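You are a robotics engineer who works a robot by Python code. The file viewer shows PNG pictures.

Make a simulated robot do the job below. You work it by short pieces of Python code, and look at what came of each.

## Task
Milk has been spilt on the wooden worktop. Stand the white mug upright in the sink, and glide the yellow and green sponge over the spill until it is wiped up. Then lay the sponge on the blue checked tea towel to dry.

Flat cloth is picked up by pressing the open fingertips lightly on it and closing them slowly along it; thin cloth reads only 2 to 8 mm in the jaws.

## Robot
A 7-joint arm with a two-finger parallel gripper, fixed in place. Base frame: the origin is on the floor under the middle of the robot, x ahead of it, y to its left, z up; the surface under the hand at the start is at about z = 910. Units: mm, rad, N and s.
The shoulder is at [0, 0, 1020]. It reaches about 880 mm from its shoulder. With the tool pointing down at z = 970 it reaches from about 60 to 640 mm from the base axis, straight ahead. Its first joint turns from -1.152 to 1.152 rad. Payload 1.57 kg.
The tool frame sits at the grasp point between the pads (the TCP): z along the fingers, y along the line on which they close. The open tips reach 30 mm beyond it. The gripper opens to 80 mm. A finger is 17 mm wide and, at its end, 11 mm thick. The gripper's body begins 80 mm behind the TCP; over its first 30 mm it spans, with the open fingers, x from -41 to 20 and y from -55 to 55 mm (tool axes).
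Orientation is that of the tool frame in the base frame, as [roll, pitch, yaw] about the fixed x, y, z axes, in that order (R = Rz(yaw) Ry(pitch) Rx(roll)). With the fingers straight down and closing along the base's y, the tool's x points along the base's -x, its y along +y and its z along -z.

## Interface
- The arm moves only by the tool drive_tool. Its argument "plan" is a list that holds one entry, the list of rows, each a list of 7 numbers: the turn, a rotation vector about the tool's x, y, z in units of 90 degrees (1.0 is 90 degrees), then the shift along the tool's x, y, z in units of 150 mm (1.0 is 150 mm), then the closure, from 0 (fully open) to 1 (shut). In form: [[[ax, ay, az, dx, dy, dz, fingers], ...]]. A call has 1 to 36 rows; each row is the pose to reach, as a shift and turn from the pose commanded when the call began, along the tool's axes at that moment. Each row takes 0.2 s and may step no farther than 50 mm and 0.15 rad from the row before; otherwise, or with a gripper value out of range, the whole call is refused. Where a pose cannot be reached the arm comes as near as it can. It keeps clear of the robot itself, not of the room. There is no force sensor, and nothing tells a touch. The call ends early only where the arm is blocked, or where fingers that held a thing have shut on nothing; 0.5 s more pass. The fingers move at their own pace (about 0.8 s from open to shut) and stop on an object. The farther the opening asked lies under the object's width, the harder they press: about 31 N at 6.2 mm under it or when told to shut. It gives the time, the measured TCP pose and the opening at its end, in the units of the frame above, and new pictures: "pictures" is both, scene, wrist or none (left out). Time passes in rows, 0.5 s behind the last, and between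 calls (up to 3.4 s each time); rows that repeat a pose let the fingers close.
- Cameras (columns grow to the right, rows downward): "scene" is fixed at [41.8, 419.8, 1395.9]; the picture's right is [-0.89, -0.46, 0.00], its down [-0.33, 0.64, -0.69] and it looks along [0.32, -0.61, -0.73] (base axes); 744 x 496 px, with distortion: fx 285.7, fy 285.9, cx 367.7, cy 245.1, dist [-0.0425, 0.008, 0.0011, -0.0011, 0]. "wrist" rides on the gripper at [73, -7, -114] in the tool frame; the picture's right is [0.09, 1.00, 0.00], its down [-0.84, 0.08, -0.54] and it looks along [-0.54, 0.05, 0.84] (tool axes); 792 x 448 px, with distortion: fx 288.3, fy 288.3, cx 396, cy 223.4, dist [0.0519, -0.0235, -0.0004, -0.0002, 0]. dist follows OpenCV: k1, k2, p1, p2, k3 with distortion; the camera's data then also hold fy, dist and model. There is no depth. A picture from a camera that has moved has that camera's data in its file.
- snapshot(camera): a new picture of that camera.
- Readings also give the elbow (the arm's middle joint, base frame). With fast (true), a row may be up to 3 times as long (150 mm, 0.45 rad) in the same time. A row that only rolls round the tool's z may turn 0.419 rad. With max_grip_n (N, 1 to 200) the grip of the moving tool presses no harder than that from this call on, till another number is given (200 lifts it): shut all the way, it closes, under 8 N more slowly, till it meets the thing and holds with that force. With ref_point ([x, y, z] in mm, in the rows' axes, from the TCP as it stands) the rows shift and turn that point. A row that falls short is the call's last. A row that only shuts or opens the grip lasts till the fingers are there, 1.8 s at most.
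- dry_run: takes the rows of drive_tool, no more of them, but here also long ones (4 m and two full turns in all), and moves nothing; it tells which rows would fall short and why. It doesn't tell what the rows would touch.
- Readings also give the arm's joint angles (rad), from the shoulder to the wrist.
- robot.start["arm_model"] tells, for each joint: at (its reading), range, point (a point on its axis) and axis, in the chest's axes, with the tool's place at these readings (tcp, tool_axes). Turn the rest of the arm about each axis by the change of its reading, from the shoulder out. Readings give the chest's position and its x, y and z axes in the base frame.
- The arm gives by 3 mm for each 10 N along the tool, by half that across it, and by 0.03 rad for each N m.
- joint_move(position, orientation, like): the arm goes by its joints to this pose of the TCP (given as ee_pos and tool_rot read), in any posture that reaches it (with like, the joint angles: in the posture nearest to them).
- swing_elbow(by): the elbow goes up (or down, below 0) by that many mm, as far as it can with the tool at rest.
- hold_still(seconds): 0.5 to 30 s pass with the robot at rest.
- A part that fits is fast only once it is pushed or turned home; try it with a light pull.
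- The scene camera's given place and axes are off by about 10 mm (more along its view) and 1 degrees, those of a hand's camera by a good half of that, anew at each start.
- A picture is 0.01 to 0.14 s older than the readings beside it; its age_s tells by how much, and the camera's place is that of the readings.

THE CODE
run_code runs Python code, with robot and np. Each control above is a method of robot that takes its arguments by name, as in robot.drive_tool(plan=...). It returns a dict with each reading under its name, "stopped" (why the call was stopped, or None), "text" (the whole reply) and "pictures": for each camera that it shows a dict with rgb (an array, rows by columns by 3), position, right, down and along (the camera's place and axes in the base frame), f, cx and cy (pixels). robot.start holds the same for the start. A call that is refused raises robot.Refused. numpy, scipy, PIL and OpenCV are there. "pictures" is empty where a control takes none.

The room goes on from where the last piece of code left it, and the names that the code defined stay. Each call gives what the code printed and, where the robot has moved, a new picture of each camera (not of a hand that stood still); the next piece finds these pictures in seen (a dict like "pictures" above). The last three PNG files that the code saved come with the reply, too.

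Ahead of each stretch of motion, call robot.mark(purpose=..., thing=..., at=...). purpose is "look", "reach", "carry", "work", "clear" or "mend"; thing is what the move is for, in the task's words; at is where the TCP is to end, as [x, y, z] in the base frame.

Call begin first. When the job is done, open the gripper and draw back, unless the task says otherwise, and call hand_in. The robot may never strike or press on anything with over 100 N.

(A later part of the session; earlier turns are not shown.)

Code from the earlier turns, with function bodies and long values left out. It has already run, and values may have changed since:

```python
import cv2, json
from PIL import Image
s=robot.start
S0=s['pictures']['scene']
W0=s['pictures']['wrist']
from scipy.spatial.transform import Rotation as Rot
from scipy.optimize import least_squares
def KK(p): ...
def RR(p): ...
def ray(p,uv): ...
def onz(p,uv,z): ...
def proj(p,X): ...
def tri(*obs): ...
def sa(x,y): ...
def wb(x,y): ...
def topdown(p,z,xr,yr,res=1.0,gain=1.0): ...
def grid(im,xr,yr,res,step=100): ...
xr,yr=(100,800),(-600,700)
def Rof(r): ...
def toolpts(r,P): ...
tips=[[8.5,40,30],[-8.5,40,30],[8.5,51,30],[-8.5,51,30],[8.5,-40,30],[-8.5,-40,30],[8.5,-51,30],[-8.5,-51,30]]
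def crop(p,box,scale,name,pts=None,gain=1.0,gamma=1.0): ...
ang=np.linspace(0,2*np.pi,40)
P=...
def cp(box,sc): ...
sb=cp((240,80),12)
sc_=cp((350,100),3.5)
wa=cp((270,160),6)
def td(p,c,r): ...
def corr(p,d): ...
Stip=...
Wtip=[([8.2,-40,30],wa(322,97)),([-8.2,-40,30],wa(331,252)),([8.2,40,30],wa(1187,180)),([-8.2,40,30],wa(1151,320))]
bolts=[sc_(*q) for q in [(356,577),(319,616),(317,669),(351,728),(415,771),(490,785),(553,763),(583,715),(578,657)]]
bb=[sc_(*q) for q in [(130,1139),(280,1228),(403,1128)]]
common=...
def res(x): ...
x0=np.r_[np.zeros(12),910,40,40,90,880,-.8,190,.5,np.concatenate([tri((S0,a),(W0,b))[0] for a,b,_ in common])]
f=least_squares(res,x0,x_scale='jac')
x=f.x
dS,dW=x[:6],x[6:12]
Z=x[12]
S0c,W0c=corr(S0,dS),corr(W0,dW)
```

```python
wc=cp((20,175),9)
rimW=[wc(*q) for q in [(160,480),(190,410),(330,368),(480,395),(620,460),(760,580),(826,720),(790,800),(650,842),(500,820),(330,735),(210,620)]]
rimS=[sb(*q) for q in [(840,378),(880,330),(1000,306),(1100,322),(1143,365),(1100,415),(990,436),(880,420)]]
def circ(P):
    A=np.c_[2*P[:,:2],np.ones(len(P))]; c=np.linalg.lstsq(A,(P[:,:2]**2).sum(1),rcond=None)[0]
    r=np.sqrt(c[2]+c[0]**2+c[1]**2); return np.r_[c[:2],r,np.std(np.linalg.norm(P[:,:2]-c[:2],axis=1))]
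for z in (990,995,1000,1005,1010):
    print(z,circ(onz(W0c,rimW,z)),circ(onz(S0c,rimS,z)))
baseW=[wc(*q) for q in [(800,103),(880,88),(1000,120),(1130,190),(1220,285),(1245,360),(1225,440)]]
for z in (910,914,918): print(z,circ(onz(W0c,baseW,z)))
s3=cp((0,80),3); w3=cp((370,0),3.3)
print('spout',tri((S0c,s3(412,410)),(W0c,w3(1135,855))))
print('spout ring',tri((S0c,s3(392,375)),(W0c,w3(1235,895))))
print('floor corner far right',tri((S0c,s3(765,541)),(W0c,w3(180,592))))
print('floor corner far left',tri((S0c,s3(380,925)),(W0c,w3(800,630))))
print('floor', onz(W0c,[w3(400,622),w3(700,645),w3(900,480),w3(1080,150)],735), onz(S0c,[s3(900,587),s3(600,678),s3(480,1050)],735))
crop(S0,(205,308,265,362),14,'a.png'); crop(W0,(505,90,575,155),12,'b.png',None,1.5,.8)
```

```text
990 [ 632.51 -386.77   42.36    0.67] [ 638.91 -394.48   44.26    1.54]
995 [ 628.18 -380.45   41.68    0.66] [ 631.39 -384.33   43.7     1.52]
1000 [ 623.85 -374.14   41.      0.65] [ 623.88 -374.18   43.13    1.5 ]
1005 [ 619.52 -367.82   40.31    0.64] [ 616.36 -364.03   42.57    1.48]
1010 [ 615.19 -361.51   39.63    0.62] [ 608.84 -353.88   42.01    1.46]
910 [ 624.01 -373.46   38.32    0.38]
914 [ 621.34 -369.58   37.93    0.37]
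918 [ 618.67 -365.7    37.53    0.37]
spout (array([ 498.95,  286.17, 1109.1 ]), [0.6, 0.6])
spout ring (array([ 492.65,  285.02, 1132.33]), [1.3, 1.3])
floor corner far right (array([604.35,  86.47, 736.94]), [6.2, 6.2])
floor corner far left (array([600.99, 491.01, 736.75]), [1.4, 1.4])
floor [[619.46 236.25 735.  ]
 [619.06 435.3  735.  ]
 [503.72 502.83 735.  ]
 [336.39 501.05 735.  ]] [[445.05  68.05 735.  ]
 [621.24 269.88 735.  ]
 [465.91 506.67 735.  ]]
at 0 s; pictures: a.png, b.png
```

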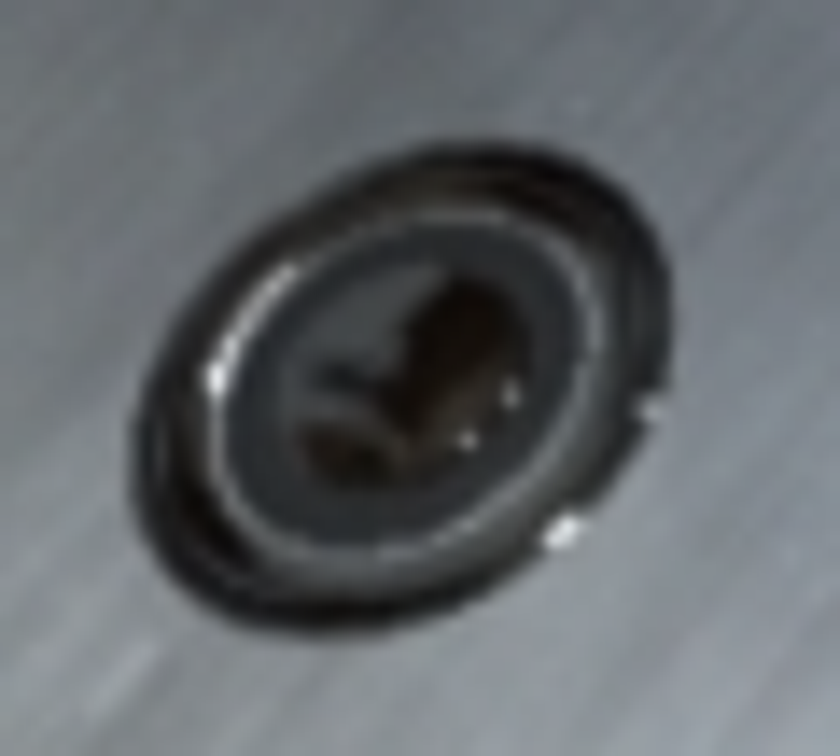

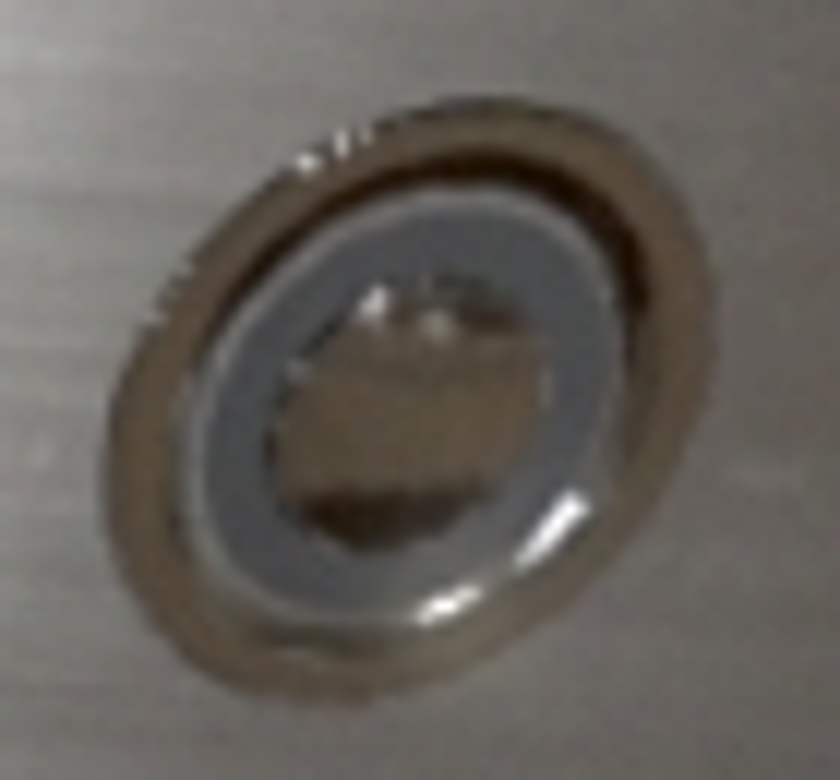

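```python
from scipy.spatial.transform import Slerp
from scipy.interpolate import PchipInterpolator
RD=np.diag([-1.,1,-1])
def ori(yaw,tilt,side=0):
    return Rot.from_euler('z',yaw,degrees=True).as_matrix()@Rot.from_euler('x',side,degrees=True).as_matrix()@Rot.from_euler('y',-tilt,degrees=True).as_matrix()@RD
cmd={'p':np.array([440.1,11.9,1182.8]),'R':RD.copy(),'g':0.0}
def rows_of(poses):
    out=[]
    for p,R,g in poses:
        rv=Rot.from_matrix(cmd['R'].T@R).as_rotvec()/(np.pi/2); d=cmd['R'].T@(np.array(p)-cmd['p'])/150
        out.append([float(v) for v in np.r_[rv,d,np.clip(g,0,1)]])
    return out
def path(wps,step=35,astep=.11,blend=0,n=None):
    # wps: (p,R,g); rounded corners, eased ends
    W=[(cmd['p'],cmd['R'],cmd['g'])]+[(np.array(p,float),R,g) for p,R,g in wps]
    V=np.array([np.r_[p,Rot.from_matrix(cmd['R'].T@R).as_rotvec(),g] for p,R,g in W])
    L=lambda V:np.r_[0,np.cumsum(np.maximum(np.maximum(np.linalg.norm(np.diff(V[:,:3],axis=0),axis=1),np.linalg.norm(np.diff(V[:,3:6],axis=0),axis=1)*step/astep),1e-6))]
    l=L(V); D=[V[0]]
    for i in range(1,len(V)-1):
        b=min(blend,(l[i]-l[i-1])/2,(l[i+1]-l[i])/2)
        if b<=0: D.append(V[i]); continue
        A=V[i]+(V[i-1]-V[i])*b/(l[i]-l[i-1]); B=V[i]+(V[i+1]-V[i])*b/(l[i+1]-l[i])
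        for t in np.linspace(0,1,12): D.append((1-t)**2*A+2*t*(1-t)*V[i]+t*t*B)
    D=np.array(D+[V[-1]]); l=L(D)
    def prof(n): 
        v=np.minimum(1,np.minimum(np.arange(1,n+1),np.arange(n,0,-1))/3.); return v
    if n is None:
        n=1
        while prof(n).sum()*step<l[-1]: n+=1
    v=prof(n); u=np.cumsum(v)/v.sum()*l[-1]
    Q=np.array([np.interp(u,l,D[:,k]) for k in range(7)]).T
    return [(q[:3],cmd['R']@Rot.from_rotvec(q[3:6]).as_matrix(),q[6]) for q in Q]
log=[]
def go(poses,**kw):
    r=robot.drive_tool(plan=[rows_of(poses)],pictures='both',**kw)
    cmd['p'],cmd['R'],cmd['g']=np.array(poses[-1][0],float),poses[-1][1],poses[-1][2]
    print(r['text']); print('rows',len(poses),'stopped',r['stopped'],'pos err',np.array(r['ee_pos'])-cmd['p'],'rot err deg',np.degrees(Rot.from_matrix(Rof(r)@cmd['R'].T).as_rotvec()))
    log.append(r); return r
def dry(poses): print(robot.dry_run(plan=[rows_of(poses)])['text'])
mug=np.array([624,-374,1000.])
Rg=ori(-15,35); n_=Rg[:,1]; s_=np.array([np.cos(np.radians(-15)),np.sin(np.radians(-15)),0])
G=mug+n_*35.5-s_*4+[0,0,-9]; pre=G-Rg[:,2]*85
Rp=ori(15,35); Pp=np.array([460,170,827.])+Rp[:,1]*35.5+[0,0,-9]
print(G,pre,Pp)
dry([(pre,Rg,.5),(G,Rg,.5),(G+[-15,5,60],Rg,1),(Pp+[-20,-20,230],Rp,1),(Pp,Rp,1)])
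```

```text
[ 629.32 -338.67  991.  ] [ 582.23 -326.06 1060.63] [450.81 204.29 818.  ]
every row is in reach
at 0 s; pictures: scene, wrist
```

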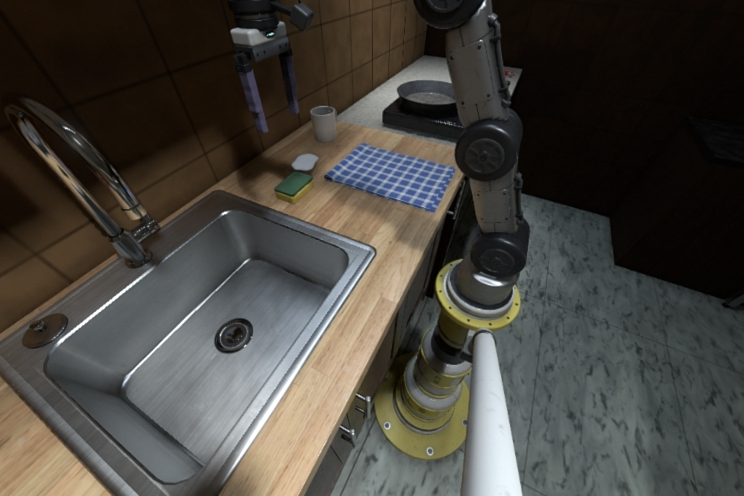

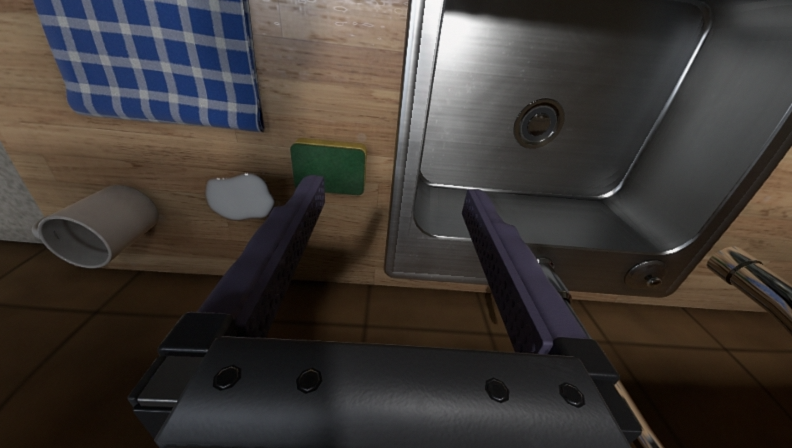

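```python
robot.mark(purpose='reach',thing='white mug',at=[float(v) for v in G])
r1=go(path([(pre,Rg,.5)],step=42))
W1=r1['pictures']['wrist'];S1=r1['pictures']['scene']
def ring(c,r,n=36): a=np.linspace(0,2*np.pi,n,endpoint=False); return np.array(c)+np.c_[r*np.cos(a),r*np.sin(a),0*a]
crop(W1,(150,0,550,300),3.5,'a.png',proj(corr(W1,dW),ring(mug,41)),1.3,.8)
crop(S1,(270,40,400,170),8,'b.png',proj(corr(S1,dS),toolpts(r1,[[8.5,20,30],[-8.5,20,30],[8.5,-20,30],[-8.5,-20,30]])),1.3,.8)
```

```text
time: 2.9
ee_pos: [579.8, -325.0, 1059.3]
tool_rot: [3.14, 0.613, 2.878]
gripper_width: 39.2
joint angles: [0.571, 0.649, 0.075, 1.103, 0.264, 0.742, -0.45]
elbow: [214.0, -139.2, 1289.6]
joints allow a turn about the tool's z of: [3.316, -2.443]
chest position: [-0.3, -0.0, 1019.8]
chest axes: [[1.0, 0.0, 0.0], [0.0, 1.0, 0.0], [0.0, 0.0, 1.0]]
rows 12 stopped None pos err [-2.43  1.06 -1.33] rot err deg [ 0.04 -0.14 -0.05]
at 3 s; pictures: scene, wrist, a.png, b.png
```

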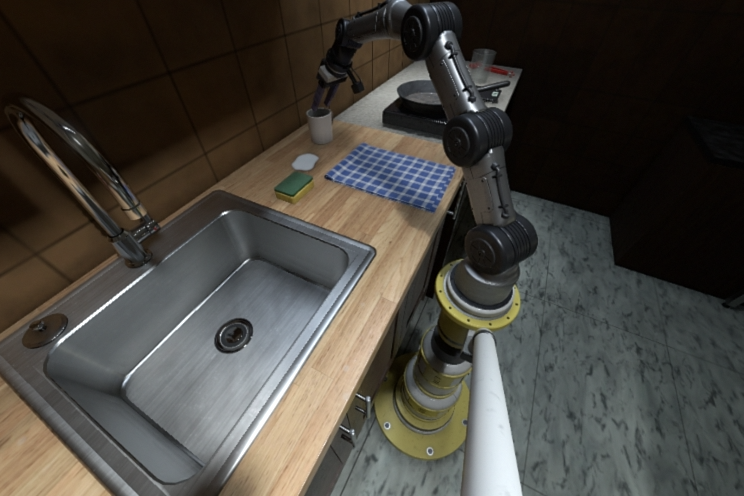

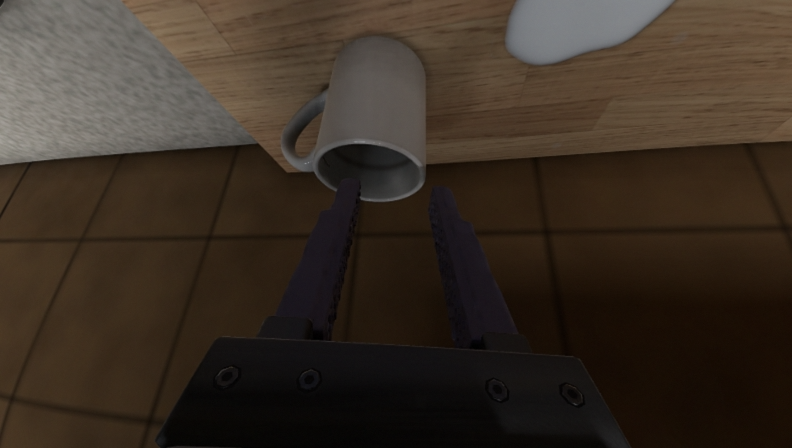

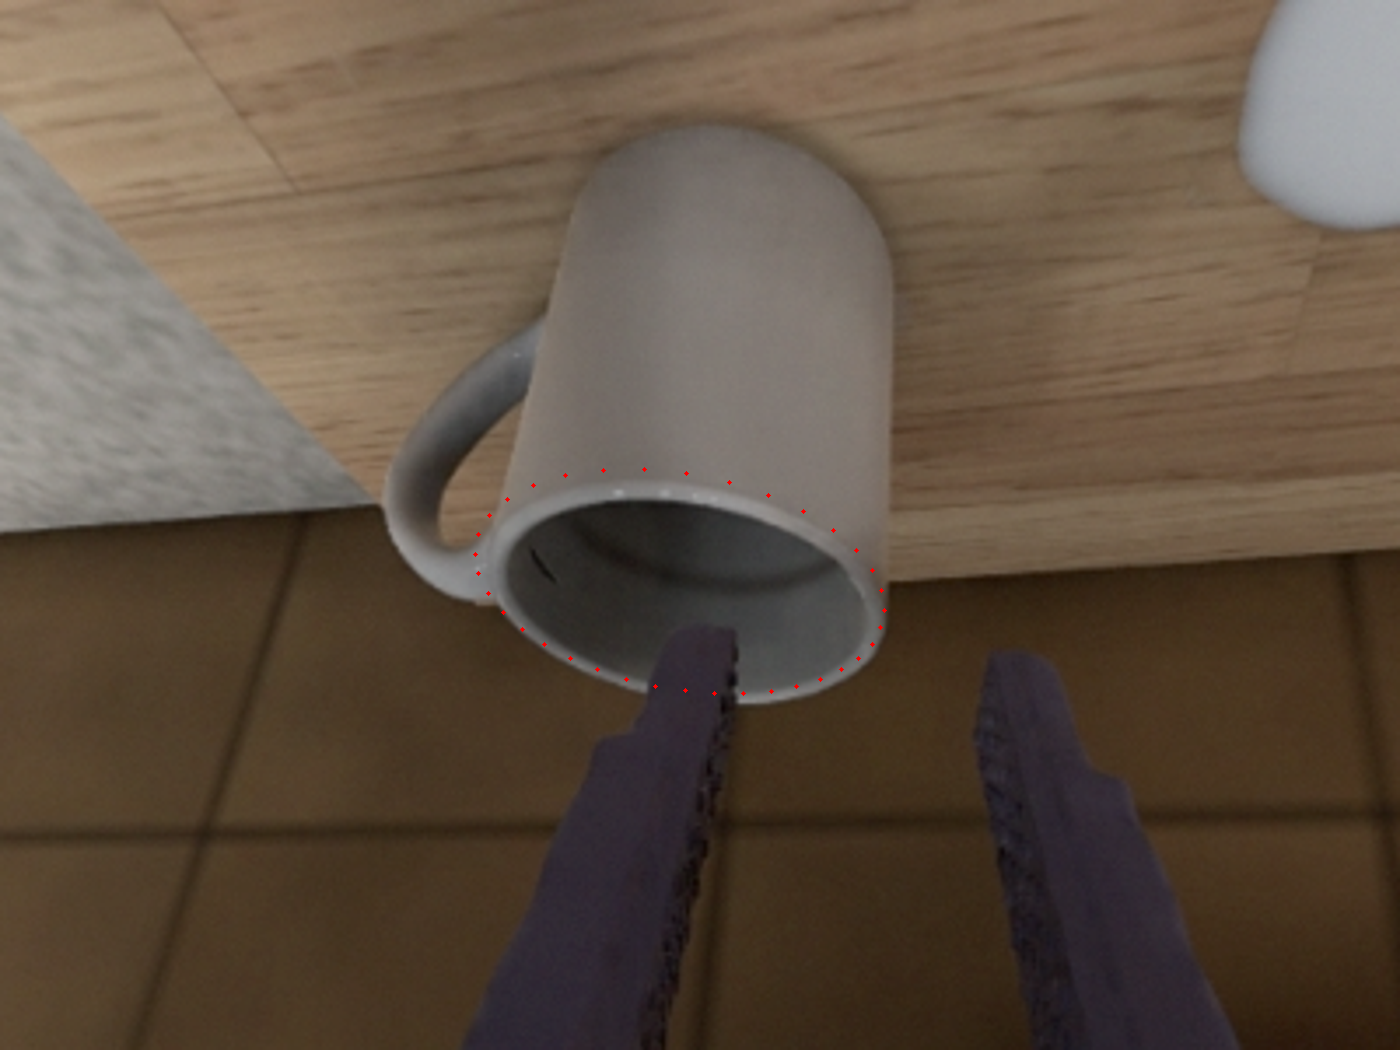

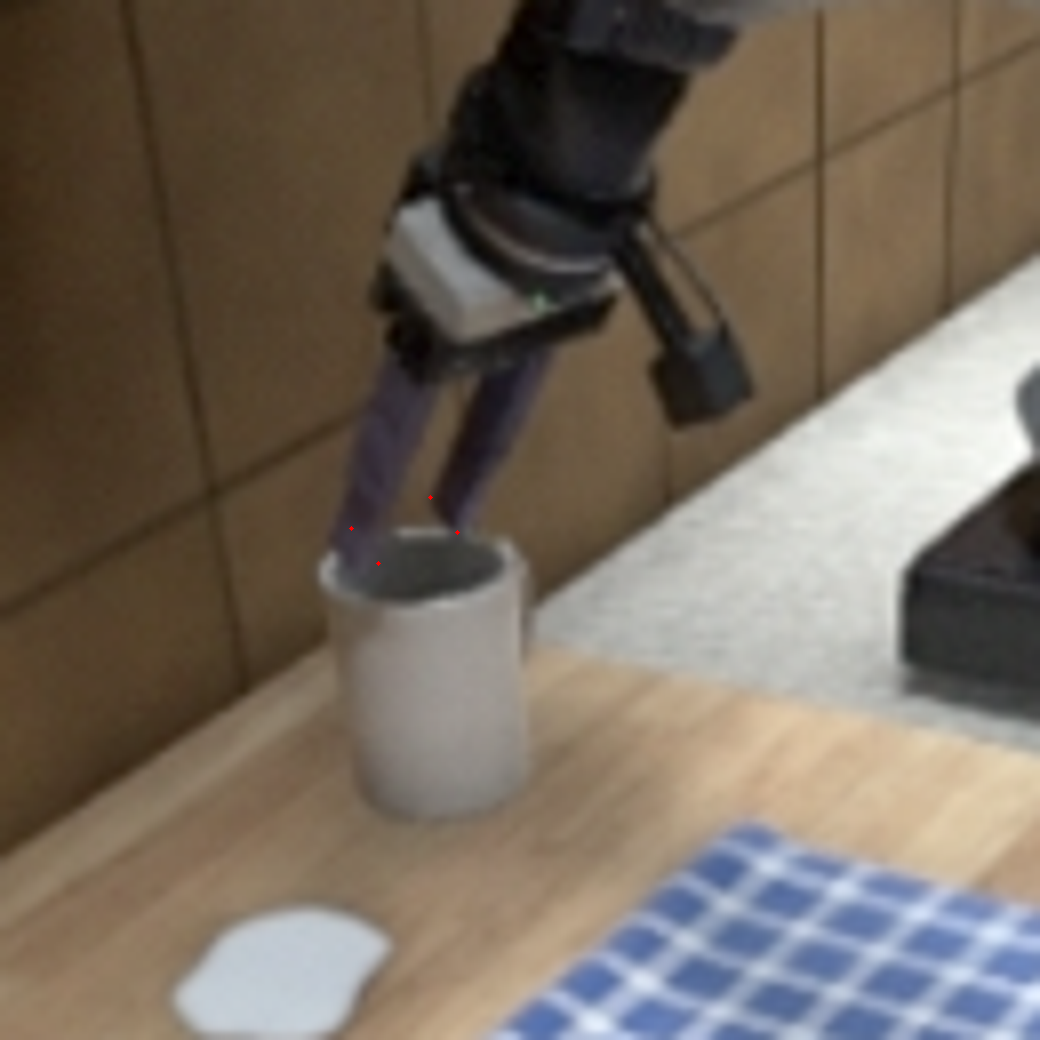

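```python
W1b=seen['wrist'];S1b=seen['scene']
print(W1['position'],W1b['position'],W1['along'],W1b['along'])
sn=robot.snapshot(camera='wrist'); print({k:v for k,v in sn.items() if k!='pictures'})
def match(pa,pb,z,xr,yr,res=.5,win=40,stepmm=15,srch=24,thr=.6):
    def prep(p):
        g=topdown(p,z,xr,yr,res).astype('f4'); m=(g[...,0]>1.15*g[...,2])&(g[...,0]>45)&(g[...,0]>g[...,1]*1.08)
        g=np.log(g.mean(2)+5); return cv2.GaussianBlur(g,(0,0),1.8)-cv2.GaussianBlur(g,(0,0),10),m
    A,ma=prep(pa);B,mb=prep(pb);out=[]
    for r in range(win+srch,A.shape[0]-win-srch,int(stepmm/res)):
        for c in range(win+srch,A.shape[1]-win-srch,int(stepmm/res)):
            if ma[r-win-8:r+win+8,c-win-8:c+win+8].mean()<.995 or mb[r-win-8:r+win+8,c-win-8:c+win+8].mean()<.995: continue
            M=cv2.matchTemplate(B[r-win-srch:r+win+srch,c-win-srch:c+win+srch],A[r-win:r+win,c-win:c+win],cv2.TM_CCOEFF_NORMED)
            i,j=np.unravel_index(M.argmax(),M.shape)
            if M[i,j]<thr or min(i,j)==0 or max(i,j)==2*srch: continue
            di=.5*(M[i-1,j]-M[i+1,j])/(M[i-1,j]-2*M[i,j]+M[i+1,j]); dj=.5*(M[i,j-1]-M[i,j+1])/(M[i,j-1]-2*M[i,j]+M[i,j+1])
            Xa=[xr[1]-r*res,yr[1]-c*res,z]; Xb=[xr[1]-(r+i+di-srch)*res,yr[1]-(c+j+dj-srch)*res,z]
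            out.append(np.r_[proj(pa,Xa)[0],proj(pb,Xb)[0],Xa[:2],np.subtract(Xb,Xa)[:2],M[i,j]])
    return np.array(out)
m01=match(W0c,corr(W1b,dW),Z,(480,770),(-540,30))
print(len(m01)); print(m01[::3,4:])
xr2,yr2=(480,770),(-540,30)
Image.fromarray(np.vstack([topdown(W0c,Z,xr2,yr2,.5,1.6),topdown(corr(W1b,dW),Z,xr2,yr2,.5,1.6)])).save('a.png')
crop(W1b,(295,120,445,215),9,'b.png',None,1.4,.8)
crop(S1b,(240,80,350,150),12,'c.png',None,1.3,.7)
```

```text
[ 457.  -300.7 1111.3] [ 456.9 -300.7 1111.2] [ 0.91 -0.19 -0.38] [ 0.91 -0.19 -0.38]
{'stopped': None, 'text': 'taken', 'taken': ''}
28
[[ 723.   -287.      1.99   -0.56    0.93]
 [ 708.   -287.      2.03   -0.89    0.92]
 [ 693.   -287.      1.85   -1.32    0.87]
 [ 678.   -272.      1.82   -1.55    0.85]
 [ 663.   -257.      1.83   -1.26    0.89]
 [ 648.   -272.      1.93   -1.52    0.83]
 [ 618.   -287.      1.9    -1.62    0.88]
 [ 603.   -467.      2.92   -1.97    0.75]
 [ 588.   -437.      2.64   -2.55    0.82]
 [ 588.   -482.      2.84   -2.41    0.88]]
at 3 s; pictures: a.png, b.png, c.png
```

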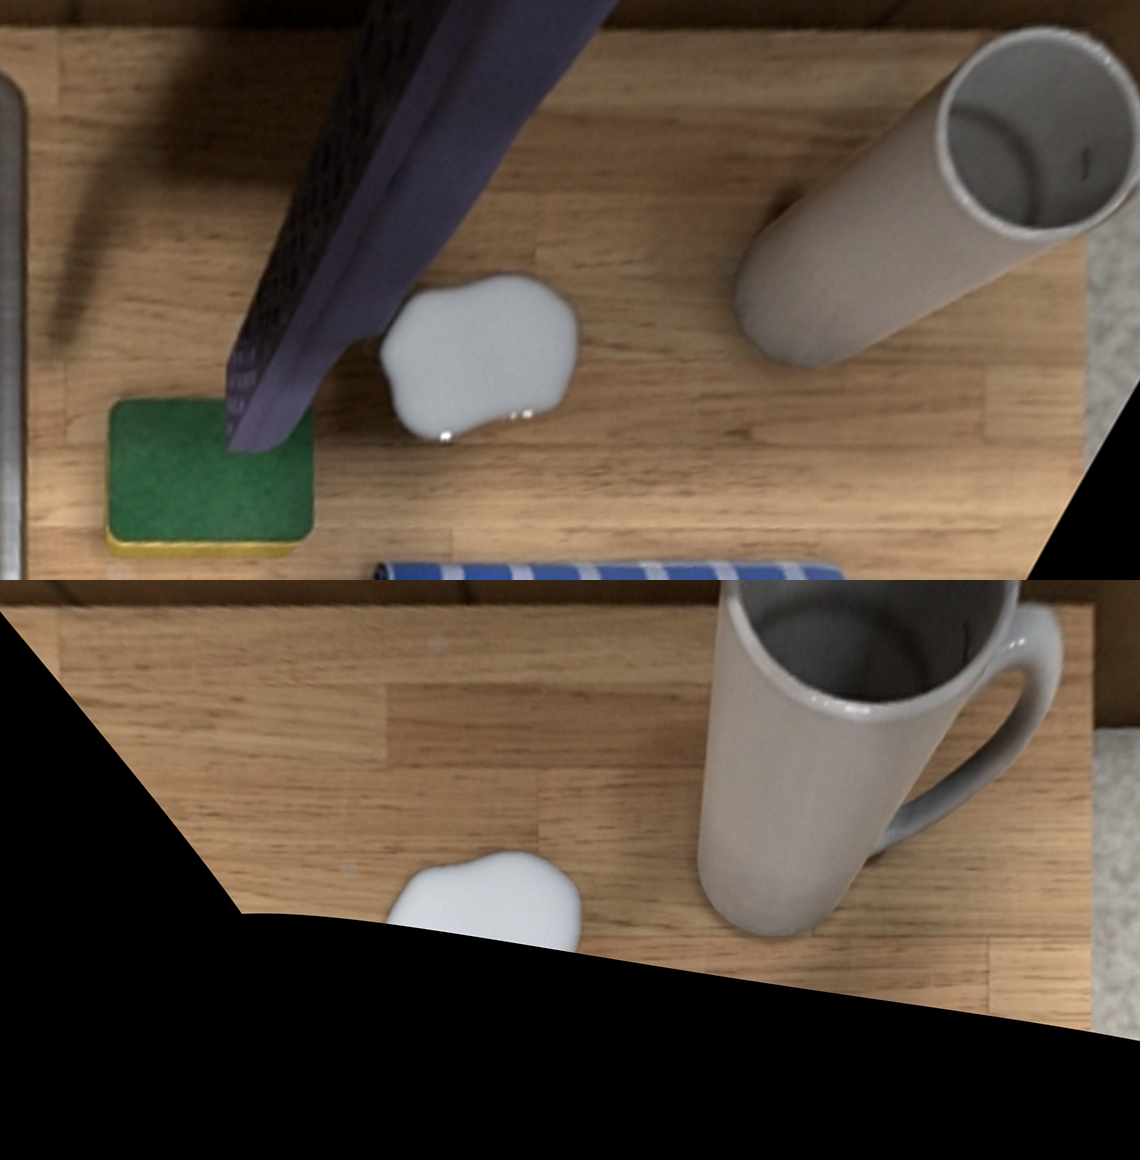

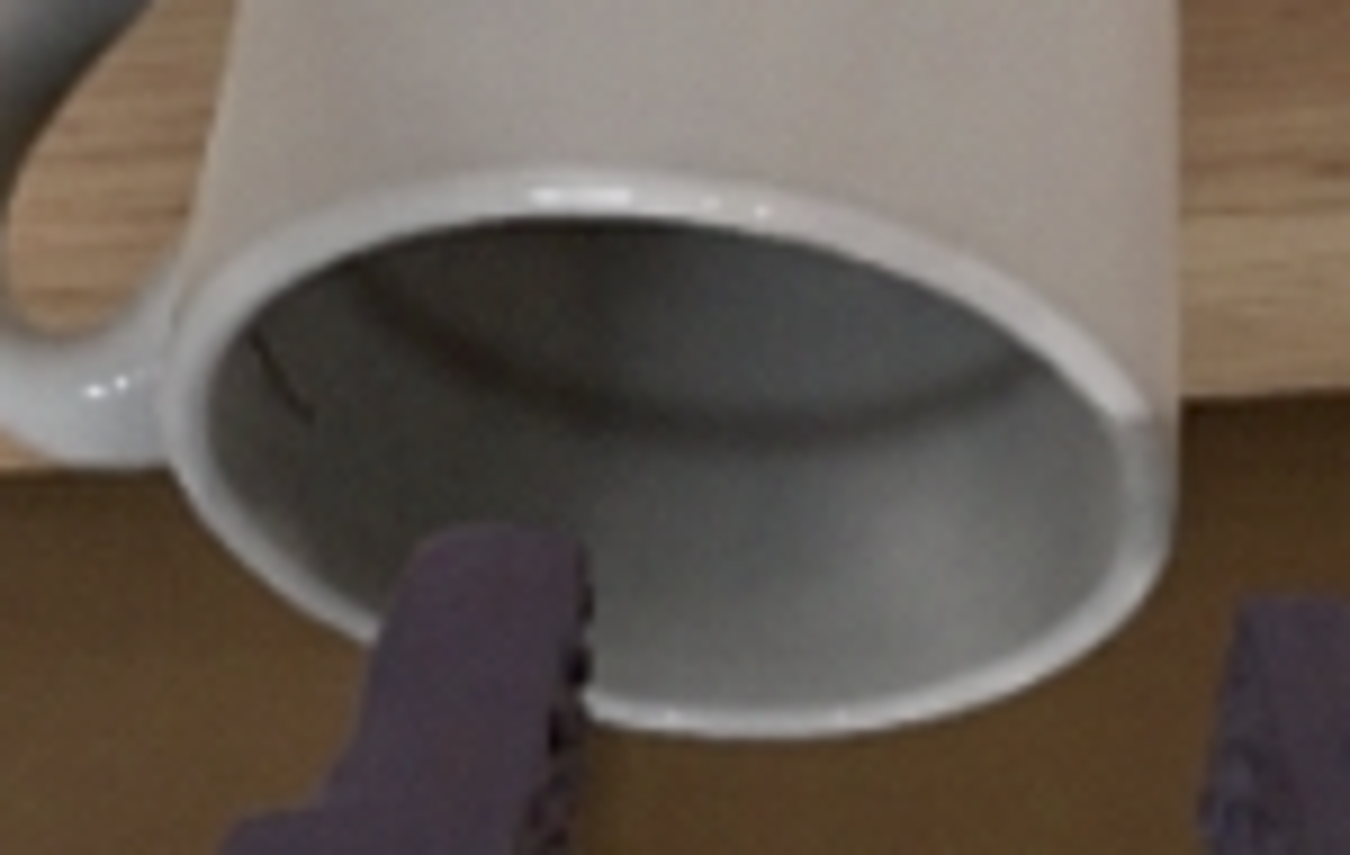

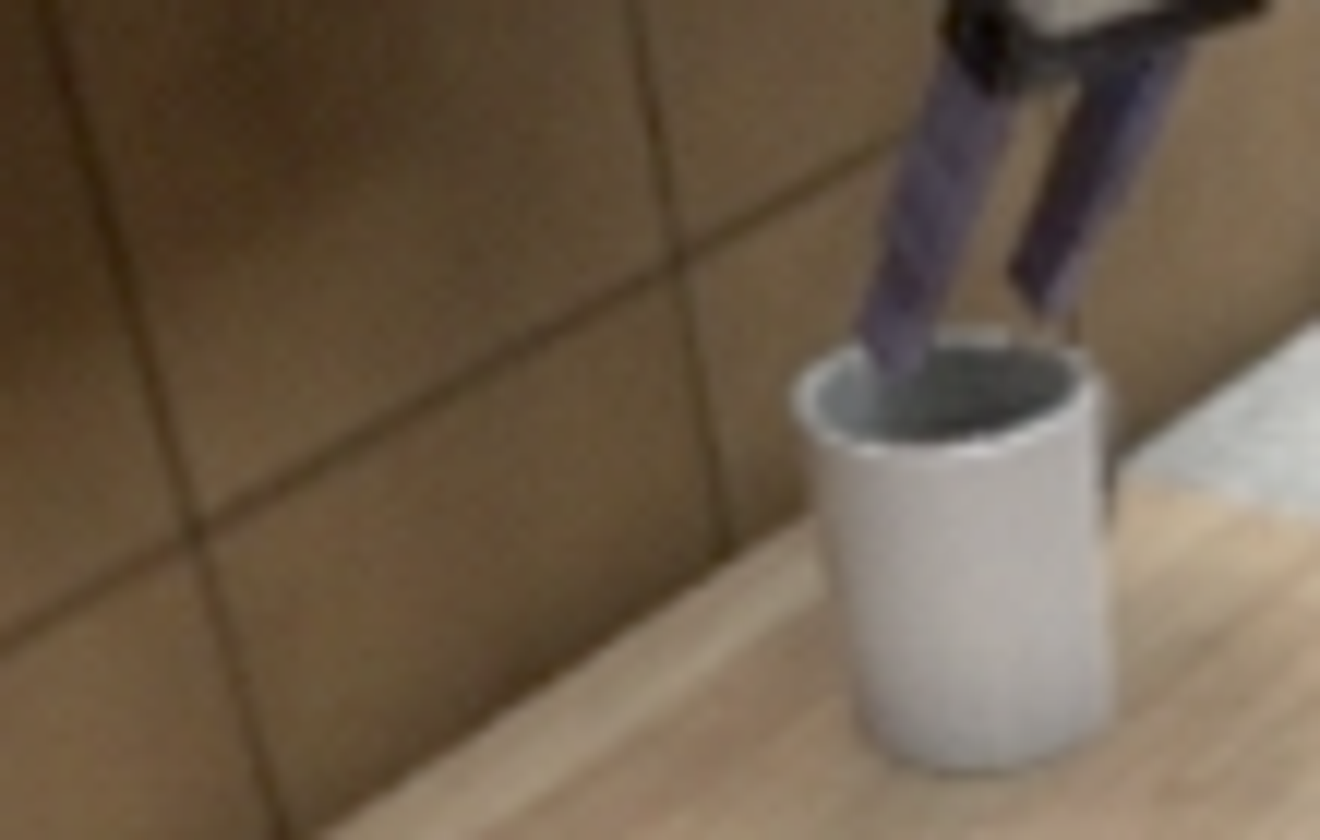

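```python
W1c=robot.snapshot(camera='wrist')['pictures']['wrist']; S1c=robot.snapshot(camera='scene')['pictures']['scene']
Image.fromarray(np.hstack([p['rgb'][10:230,240:460] for p in (W1,W1b,W1c)])).resize((1650,550),Image.BICUBIC).save('a.png')
w9=cp((295,120),9)
rim1=[w9(*q) for q in [(160,400),(200,280),(350,200),(580,168),(850,205),(1050,320),(1160,440),(1170,545),(1100,645),(950,715),(780,742),(600,725),(360,640),(210,530)]]
base1=None
for z in (994,997,1000,1003,1006): print(z,circ(onz(corr(W1b,dW),rim1,z)))
w35=cp((150,0),3.5)
rim1a=[w35(*q) for q in [(488,570),(510,520),(570,488),(650,478),(750,494),(830,535),(880,590),(884,635),(850,678),(760,703),(640,690),(540,645)]]
for z in (994,997,1000,1003,1006): print('before',z,circ(onz(corr(W1,dW),rim1a,z)))
c=circ(onz(corr(W1b,dW),rim1,1000))
crop(W1c,(270,20,470,220),6,'b.png',proj(corr(W1c,dW),np.vstack([ring([c[0],c[1],1000],c[2]),ring([c[0],c[1],912],c[2]-1)])),1.3,.8)
crop(S1c,(290,85,360,155),12,'c.png',proj(corr(S1c,dS),np.vstack([ring([c[0],c[1],1000],c[2]),ring([c[0],c[1],912],c[2]-1)])),1.3,.8)
```

```text
994 [ 640.58 -361.22   43.79    0.95]
997 [ 635.84 -359.65   42.67    0.93]
1000 [ 631.09 -358.08   41.55    0.9 ]
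1003 [ 626.35 -356.52   40.44    0.88]
1006 [ 621.6  -354.95   39.32    0.85]
before 994 [ 637.14 -377.69   43.85    0.77]
before 997 [ 632.49 -375.7    42.73    0.75]
before 1000 [ 627.84 -373.71   41.62    0.73]
before 1003 [ 623.19 -371.73   40.5     0.71]
before 1006 [ 618.54 -369.74   39.38    0.69]
at 3 s; pictures: a.png, b.png, c.png
```

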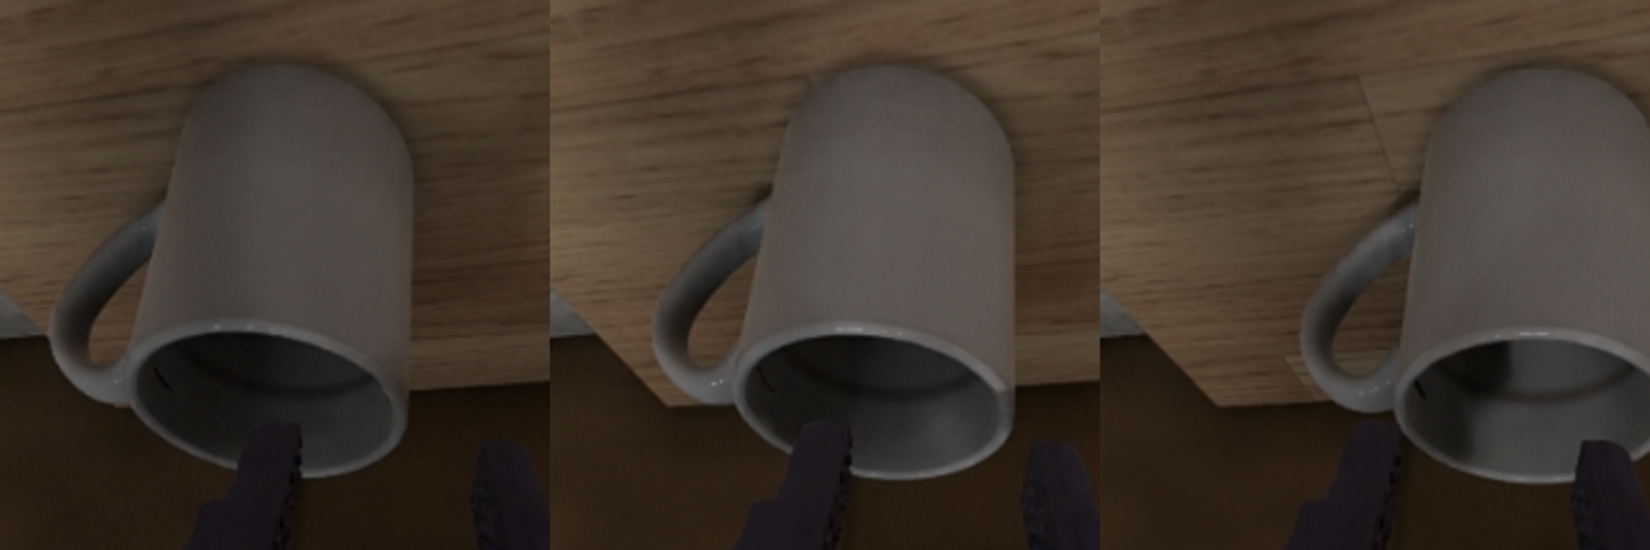

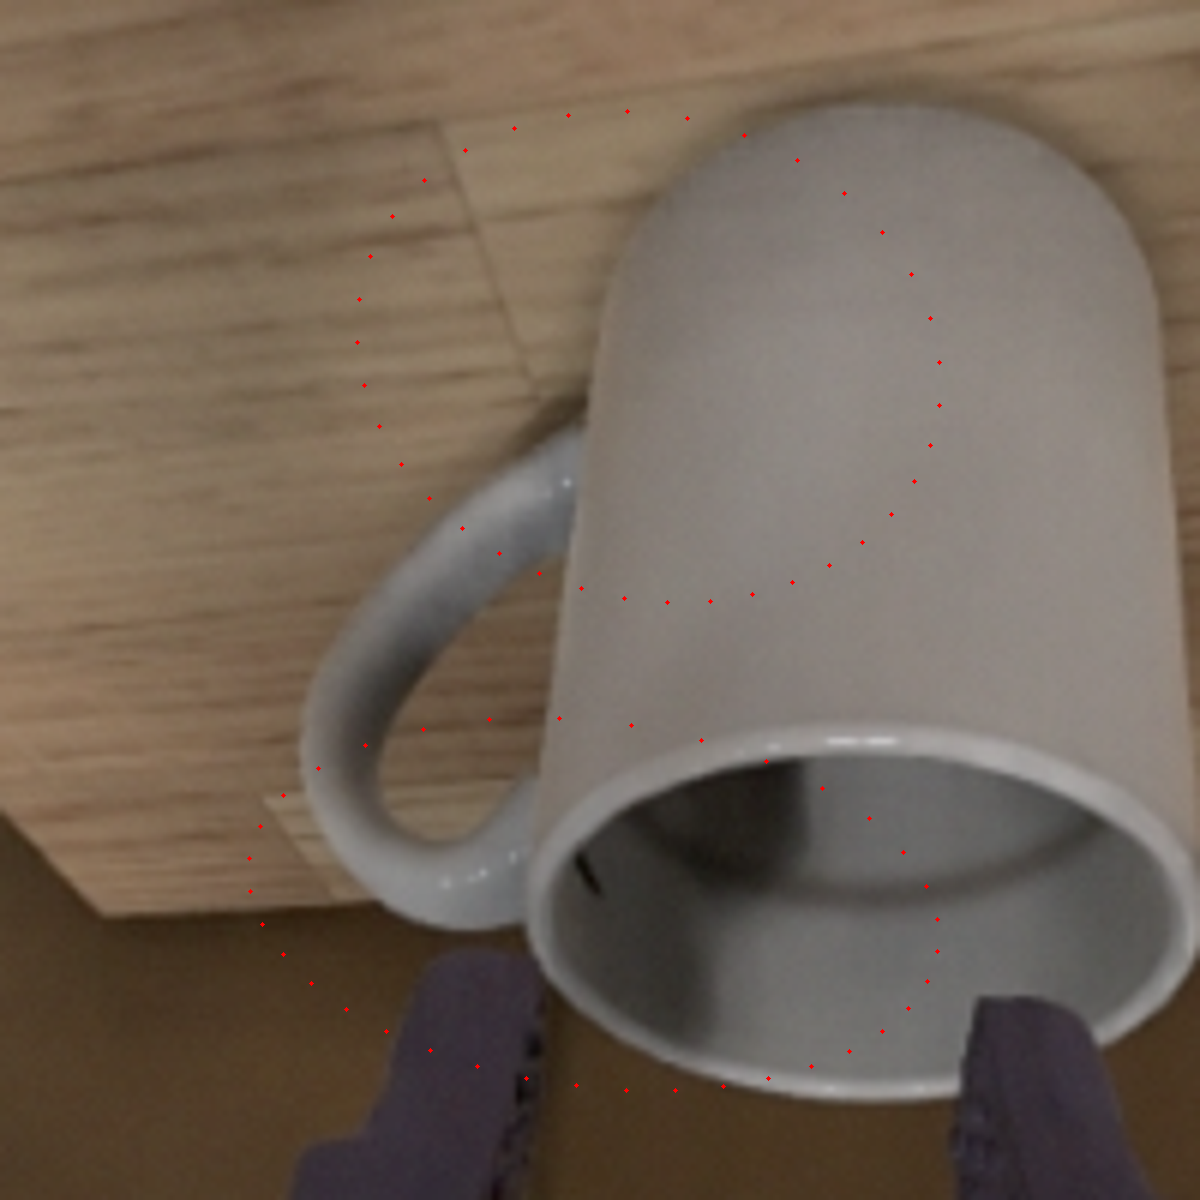

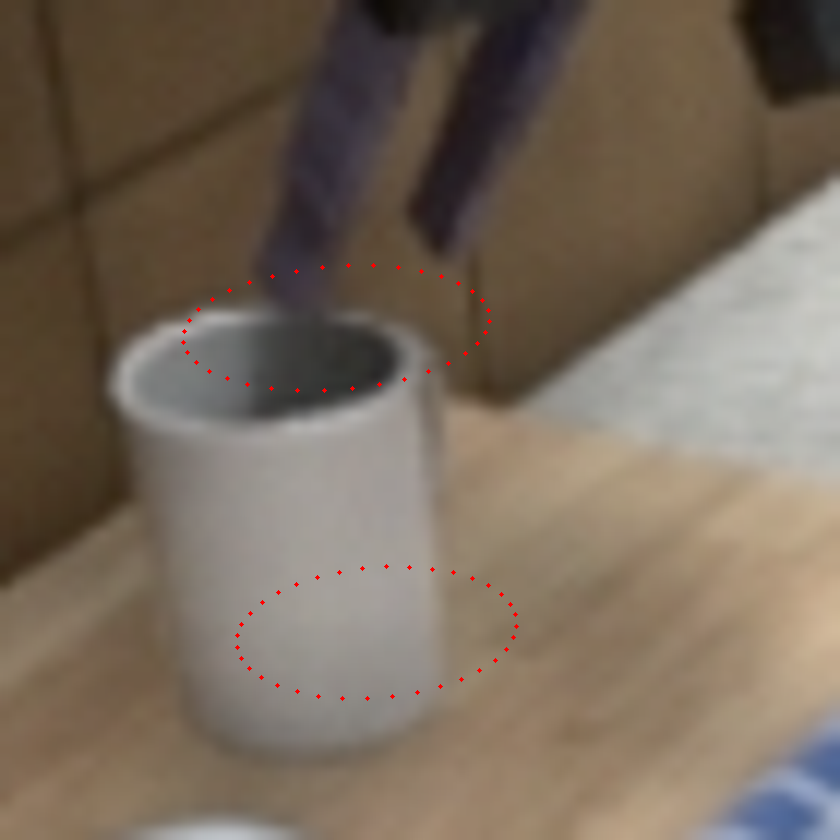

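```python
W1d=robot.snapshot(camera='wrist')['pictures']['wrist']; S1d=robot.snapshot(camera='scene')['pictures']['scene']
g=lambda p:cv2.cvtColor(p['rgb'],cv2.COLOR_RGB2GRAY).astype('f4')
M=cv2.matchTemplate(g(W1d)[120:190,330:500],g(W1c)[135:175,350:475],cv2.TM_CCOEFF_NORMED); print(np.subtract(np.unravel_index(M.argmax(),M.shape),(15,20)),M.max())
w6=cp((270,20),6)
rim1=[w6(*q) for q in [(527,910),(560,835),(680,757),(860,722),(1020,742),(1150,815),(1203,910),(1175,990),(1110,1042),(950,1098),(860,1103),(700,1078),(570,1003)]]
for z in (997,1000,1002,1003,1006): print(z,circ(onz(corr(W1c,dW),rim1,z)))
b1=[w6(*q) for q in [(612,280),(660,195),(760,125),(880,102),(1000,122),(1100,185),(1152,280)]]
for z in (908,910,912): print('base',z,circ(onz(corr(W1c,dW),b1,z)))
c=circ(onz(corr(W1c,dW),rim1,1002))
crop(W1d,(300,20,500,220),6,'b.png',proj(corr(W1d,dW),np.vstack([ring([c[0],c[1],1002],c[2]),ring([c[0],c[1],912],c[2]-1)])),1.3,.8)
crop(S1d,(250,85,380,215),8,'c.png',proj(corr(S1d,dS),np.vstack([ring([c[0],c[1],1002],c[2]),ring([c[0],c[1],912],c[2]-1)])),1.3,.8)
```

```text
[0 0] 0.99906594
997 [ 641.56 -327.28   42.62    0.98]
1000 [ 636.66 -326.56   41.51    0.95]
1002 [ 633.39 -326.07   40.76    0.94]
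1003 [ 631.76 -325.83   40.39    0.93]
1006 [ 626.86 -325.11   39.28    0.9 ]
base 908 [ 635.25 -326.76   38.57    0.12]
base 910 [ 633.48 -326.49   38.19    0.12]
base 912 [ 631.7  -326.23   37.81    0.12]
at 3 s; pictures: b.png, c.png
```

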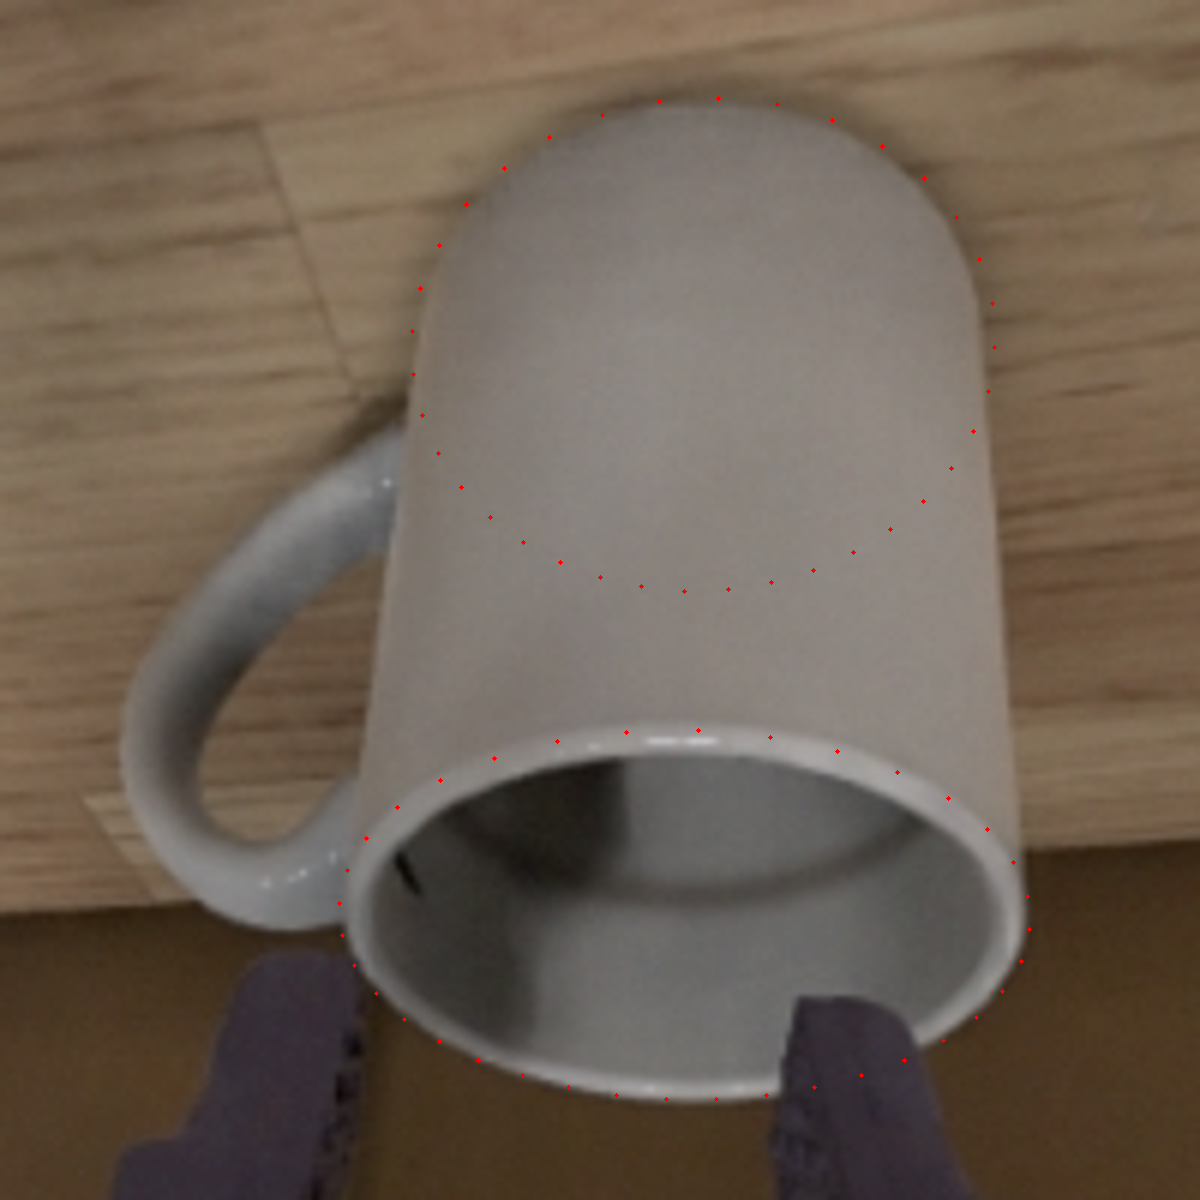

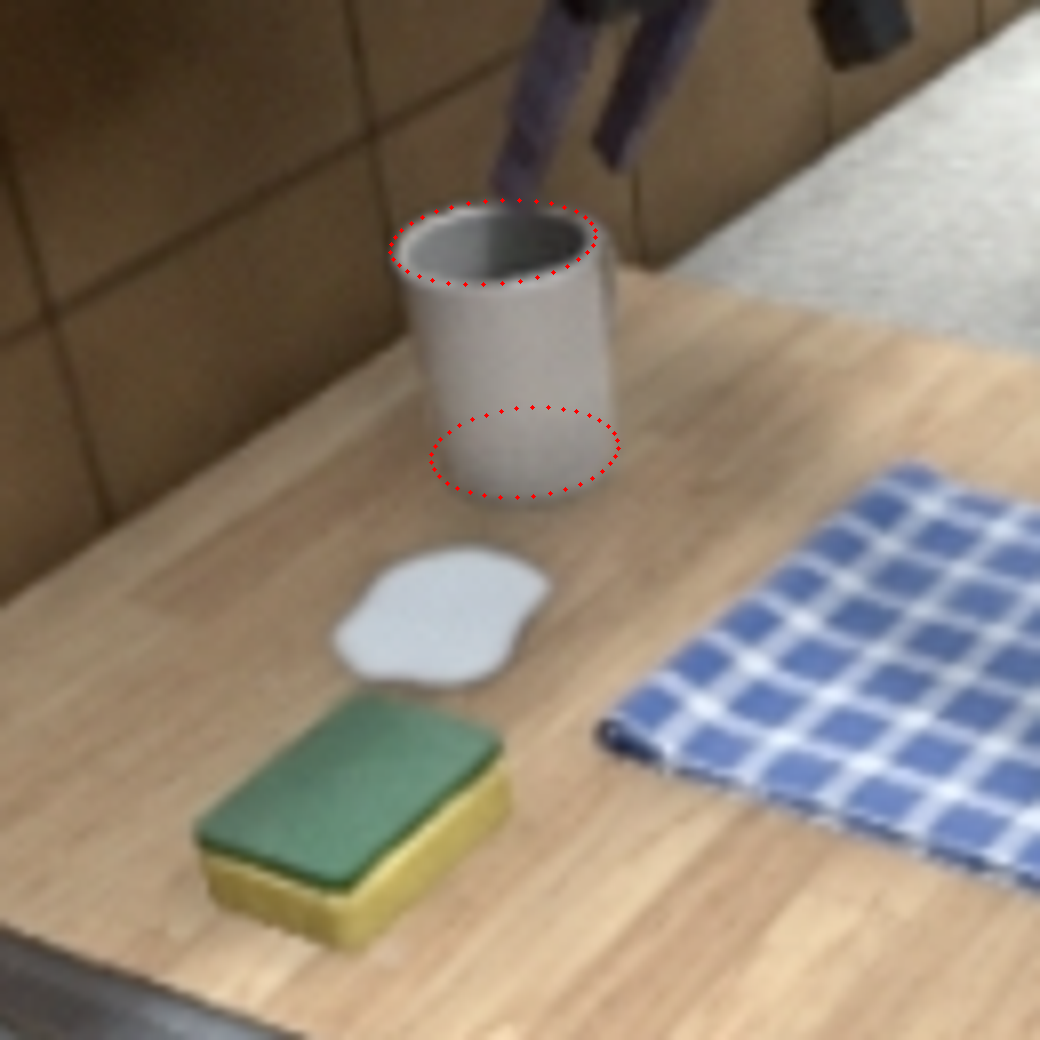

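```python
mug=np.array([633,-326.1,1002.])
G=mug+n_*35-s_*4+[0,0,-9]
off=np.array([2.,-1,1])
robot.mark(purpose='reach',thing='white mug',at=[float(v) for v in G])
r2=go(path([(G+off-Rg[:,2]*68,Rg,.5),(G+off,Rg,.56)],step=24,blend=22))
W2=r2['pictures']['wrist'];S2=r2['pictures']['scene']
print(G)
crop(W2,(170,40,520,340),4,'a.png',proj(corr(W2,dW),np.vstack([ring(mug,39.5),ring([633,-326.1,911],38)])),1.3,.8)
crop(S2,(270,60,380,170),8,'b.png',None,1.3,.8)
```

```text
time: 4.7
ee_pos: [640.5, -298.1, 1026.7]
tool_rot: [-3.088, 0.669, 2.903]
gripper_width: 37.5
joint angles: [0.461, 0.763, 0.084, 1.014, 0.143, 0.62, -0.291]
elbow: [253.7, -126.8, 1257.0]
joints allow a turn about the tool's z of: [3.316, -2.618]
chest position: [0.4, 0.1, 1020.2]
chest axes: [[1.0, 0.0, 0.0006], [0.0, 1.0, -0.0001], [-0.0006, 0.0001, 1.0]]
rows 7 stopped None pos err [ 0.31 -5.84 32.7 ] rot err deg [-3.21 -2.62 -0.5 ]
[ 638.19 -291.26  993.  ]
at 5 s; pictures: scene, wrist, a.png, b.png
```

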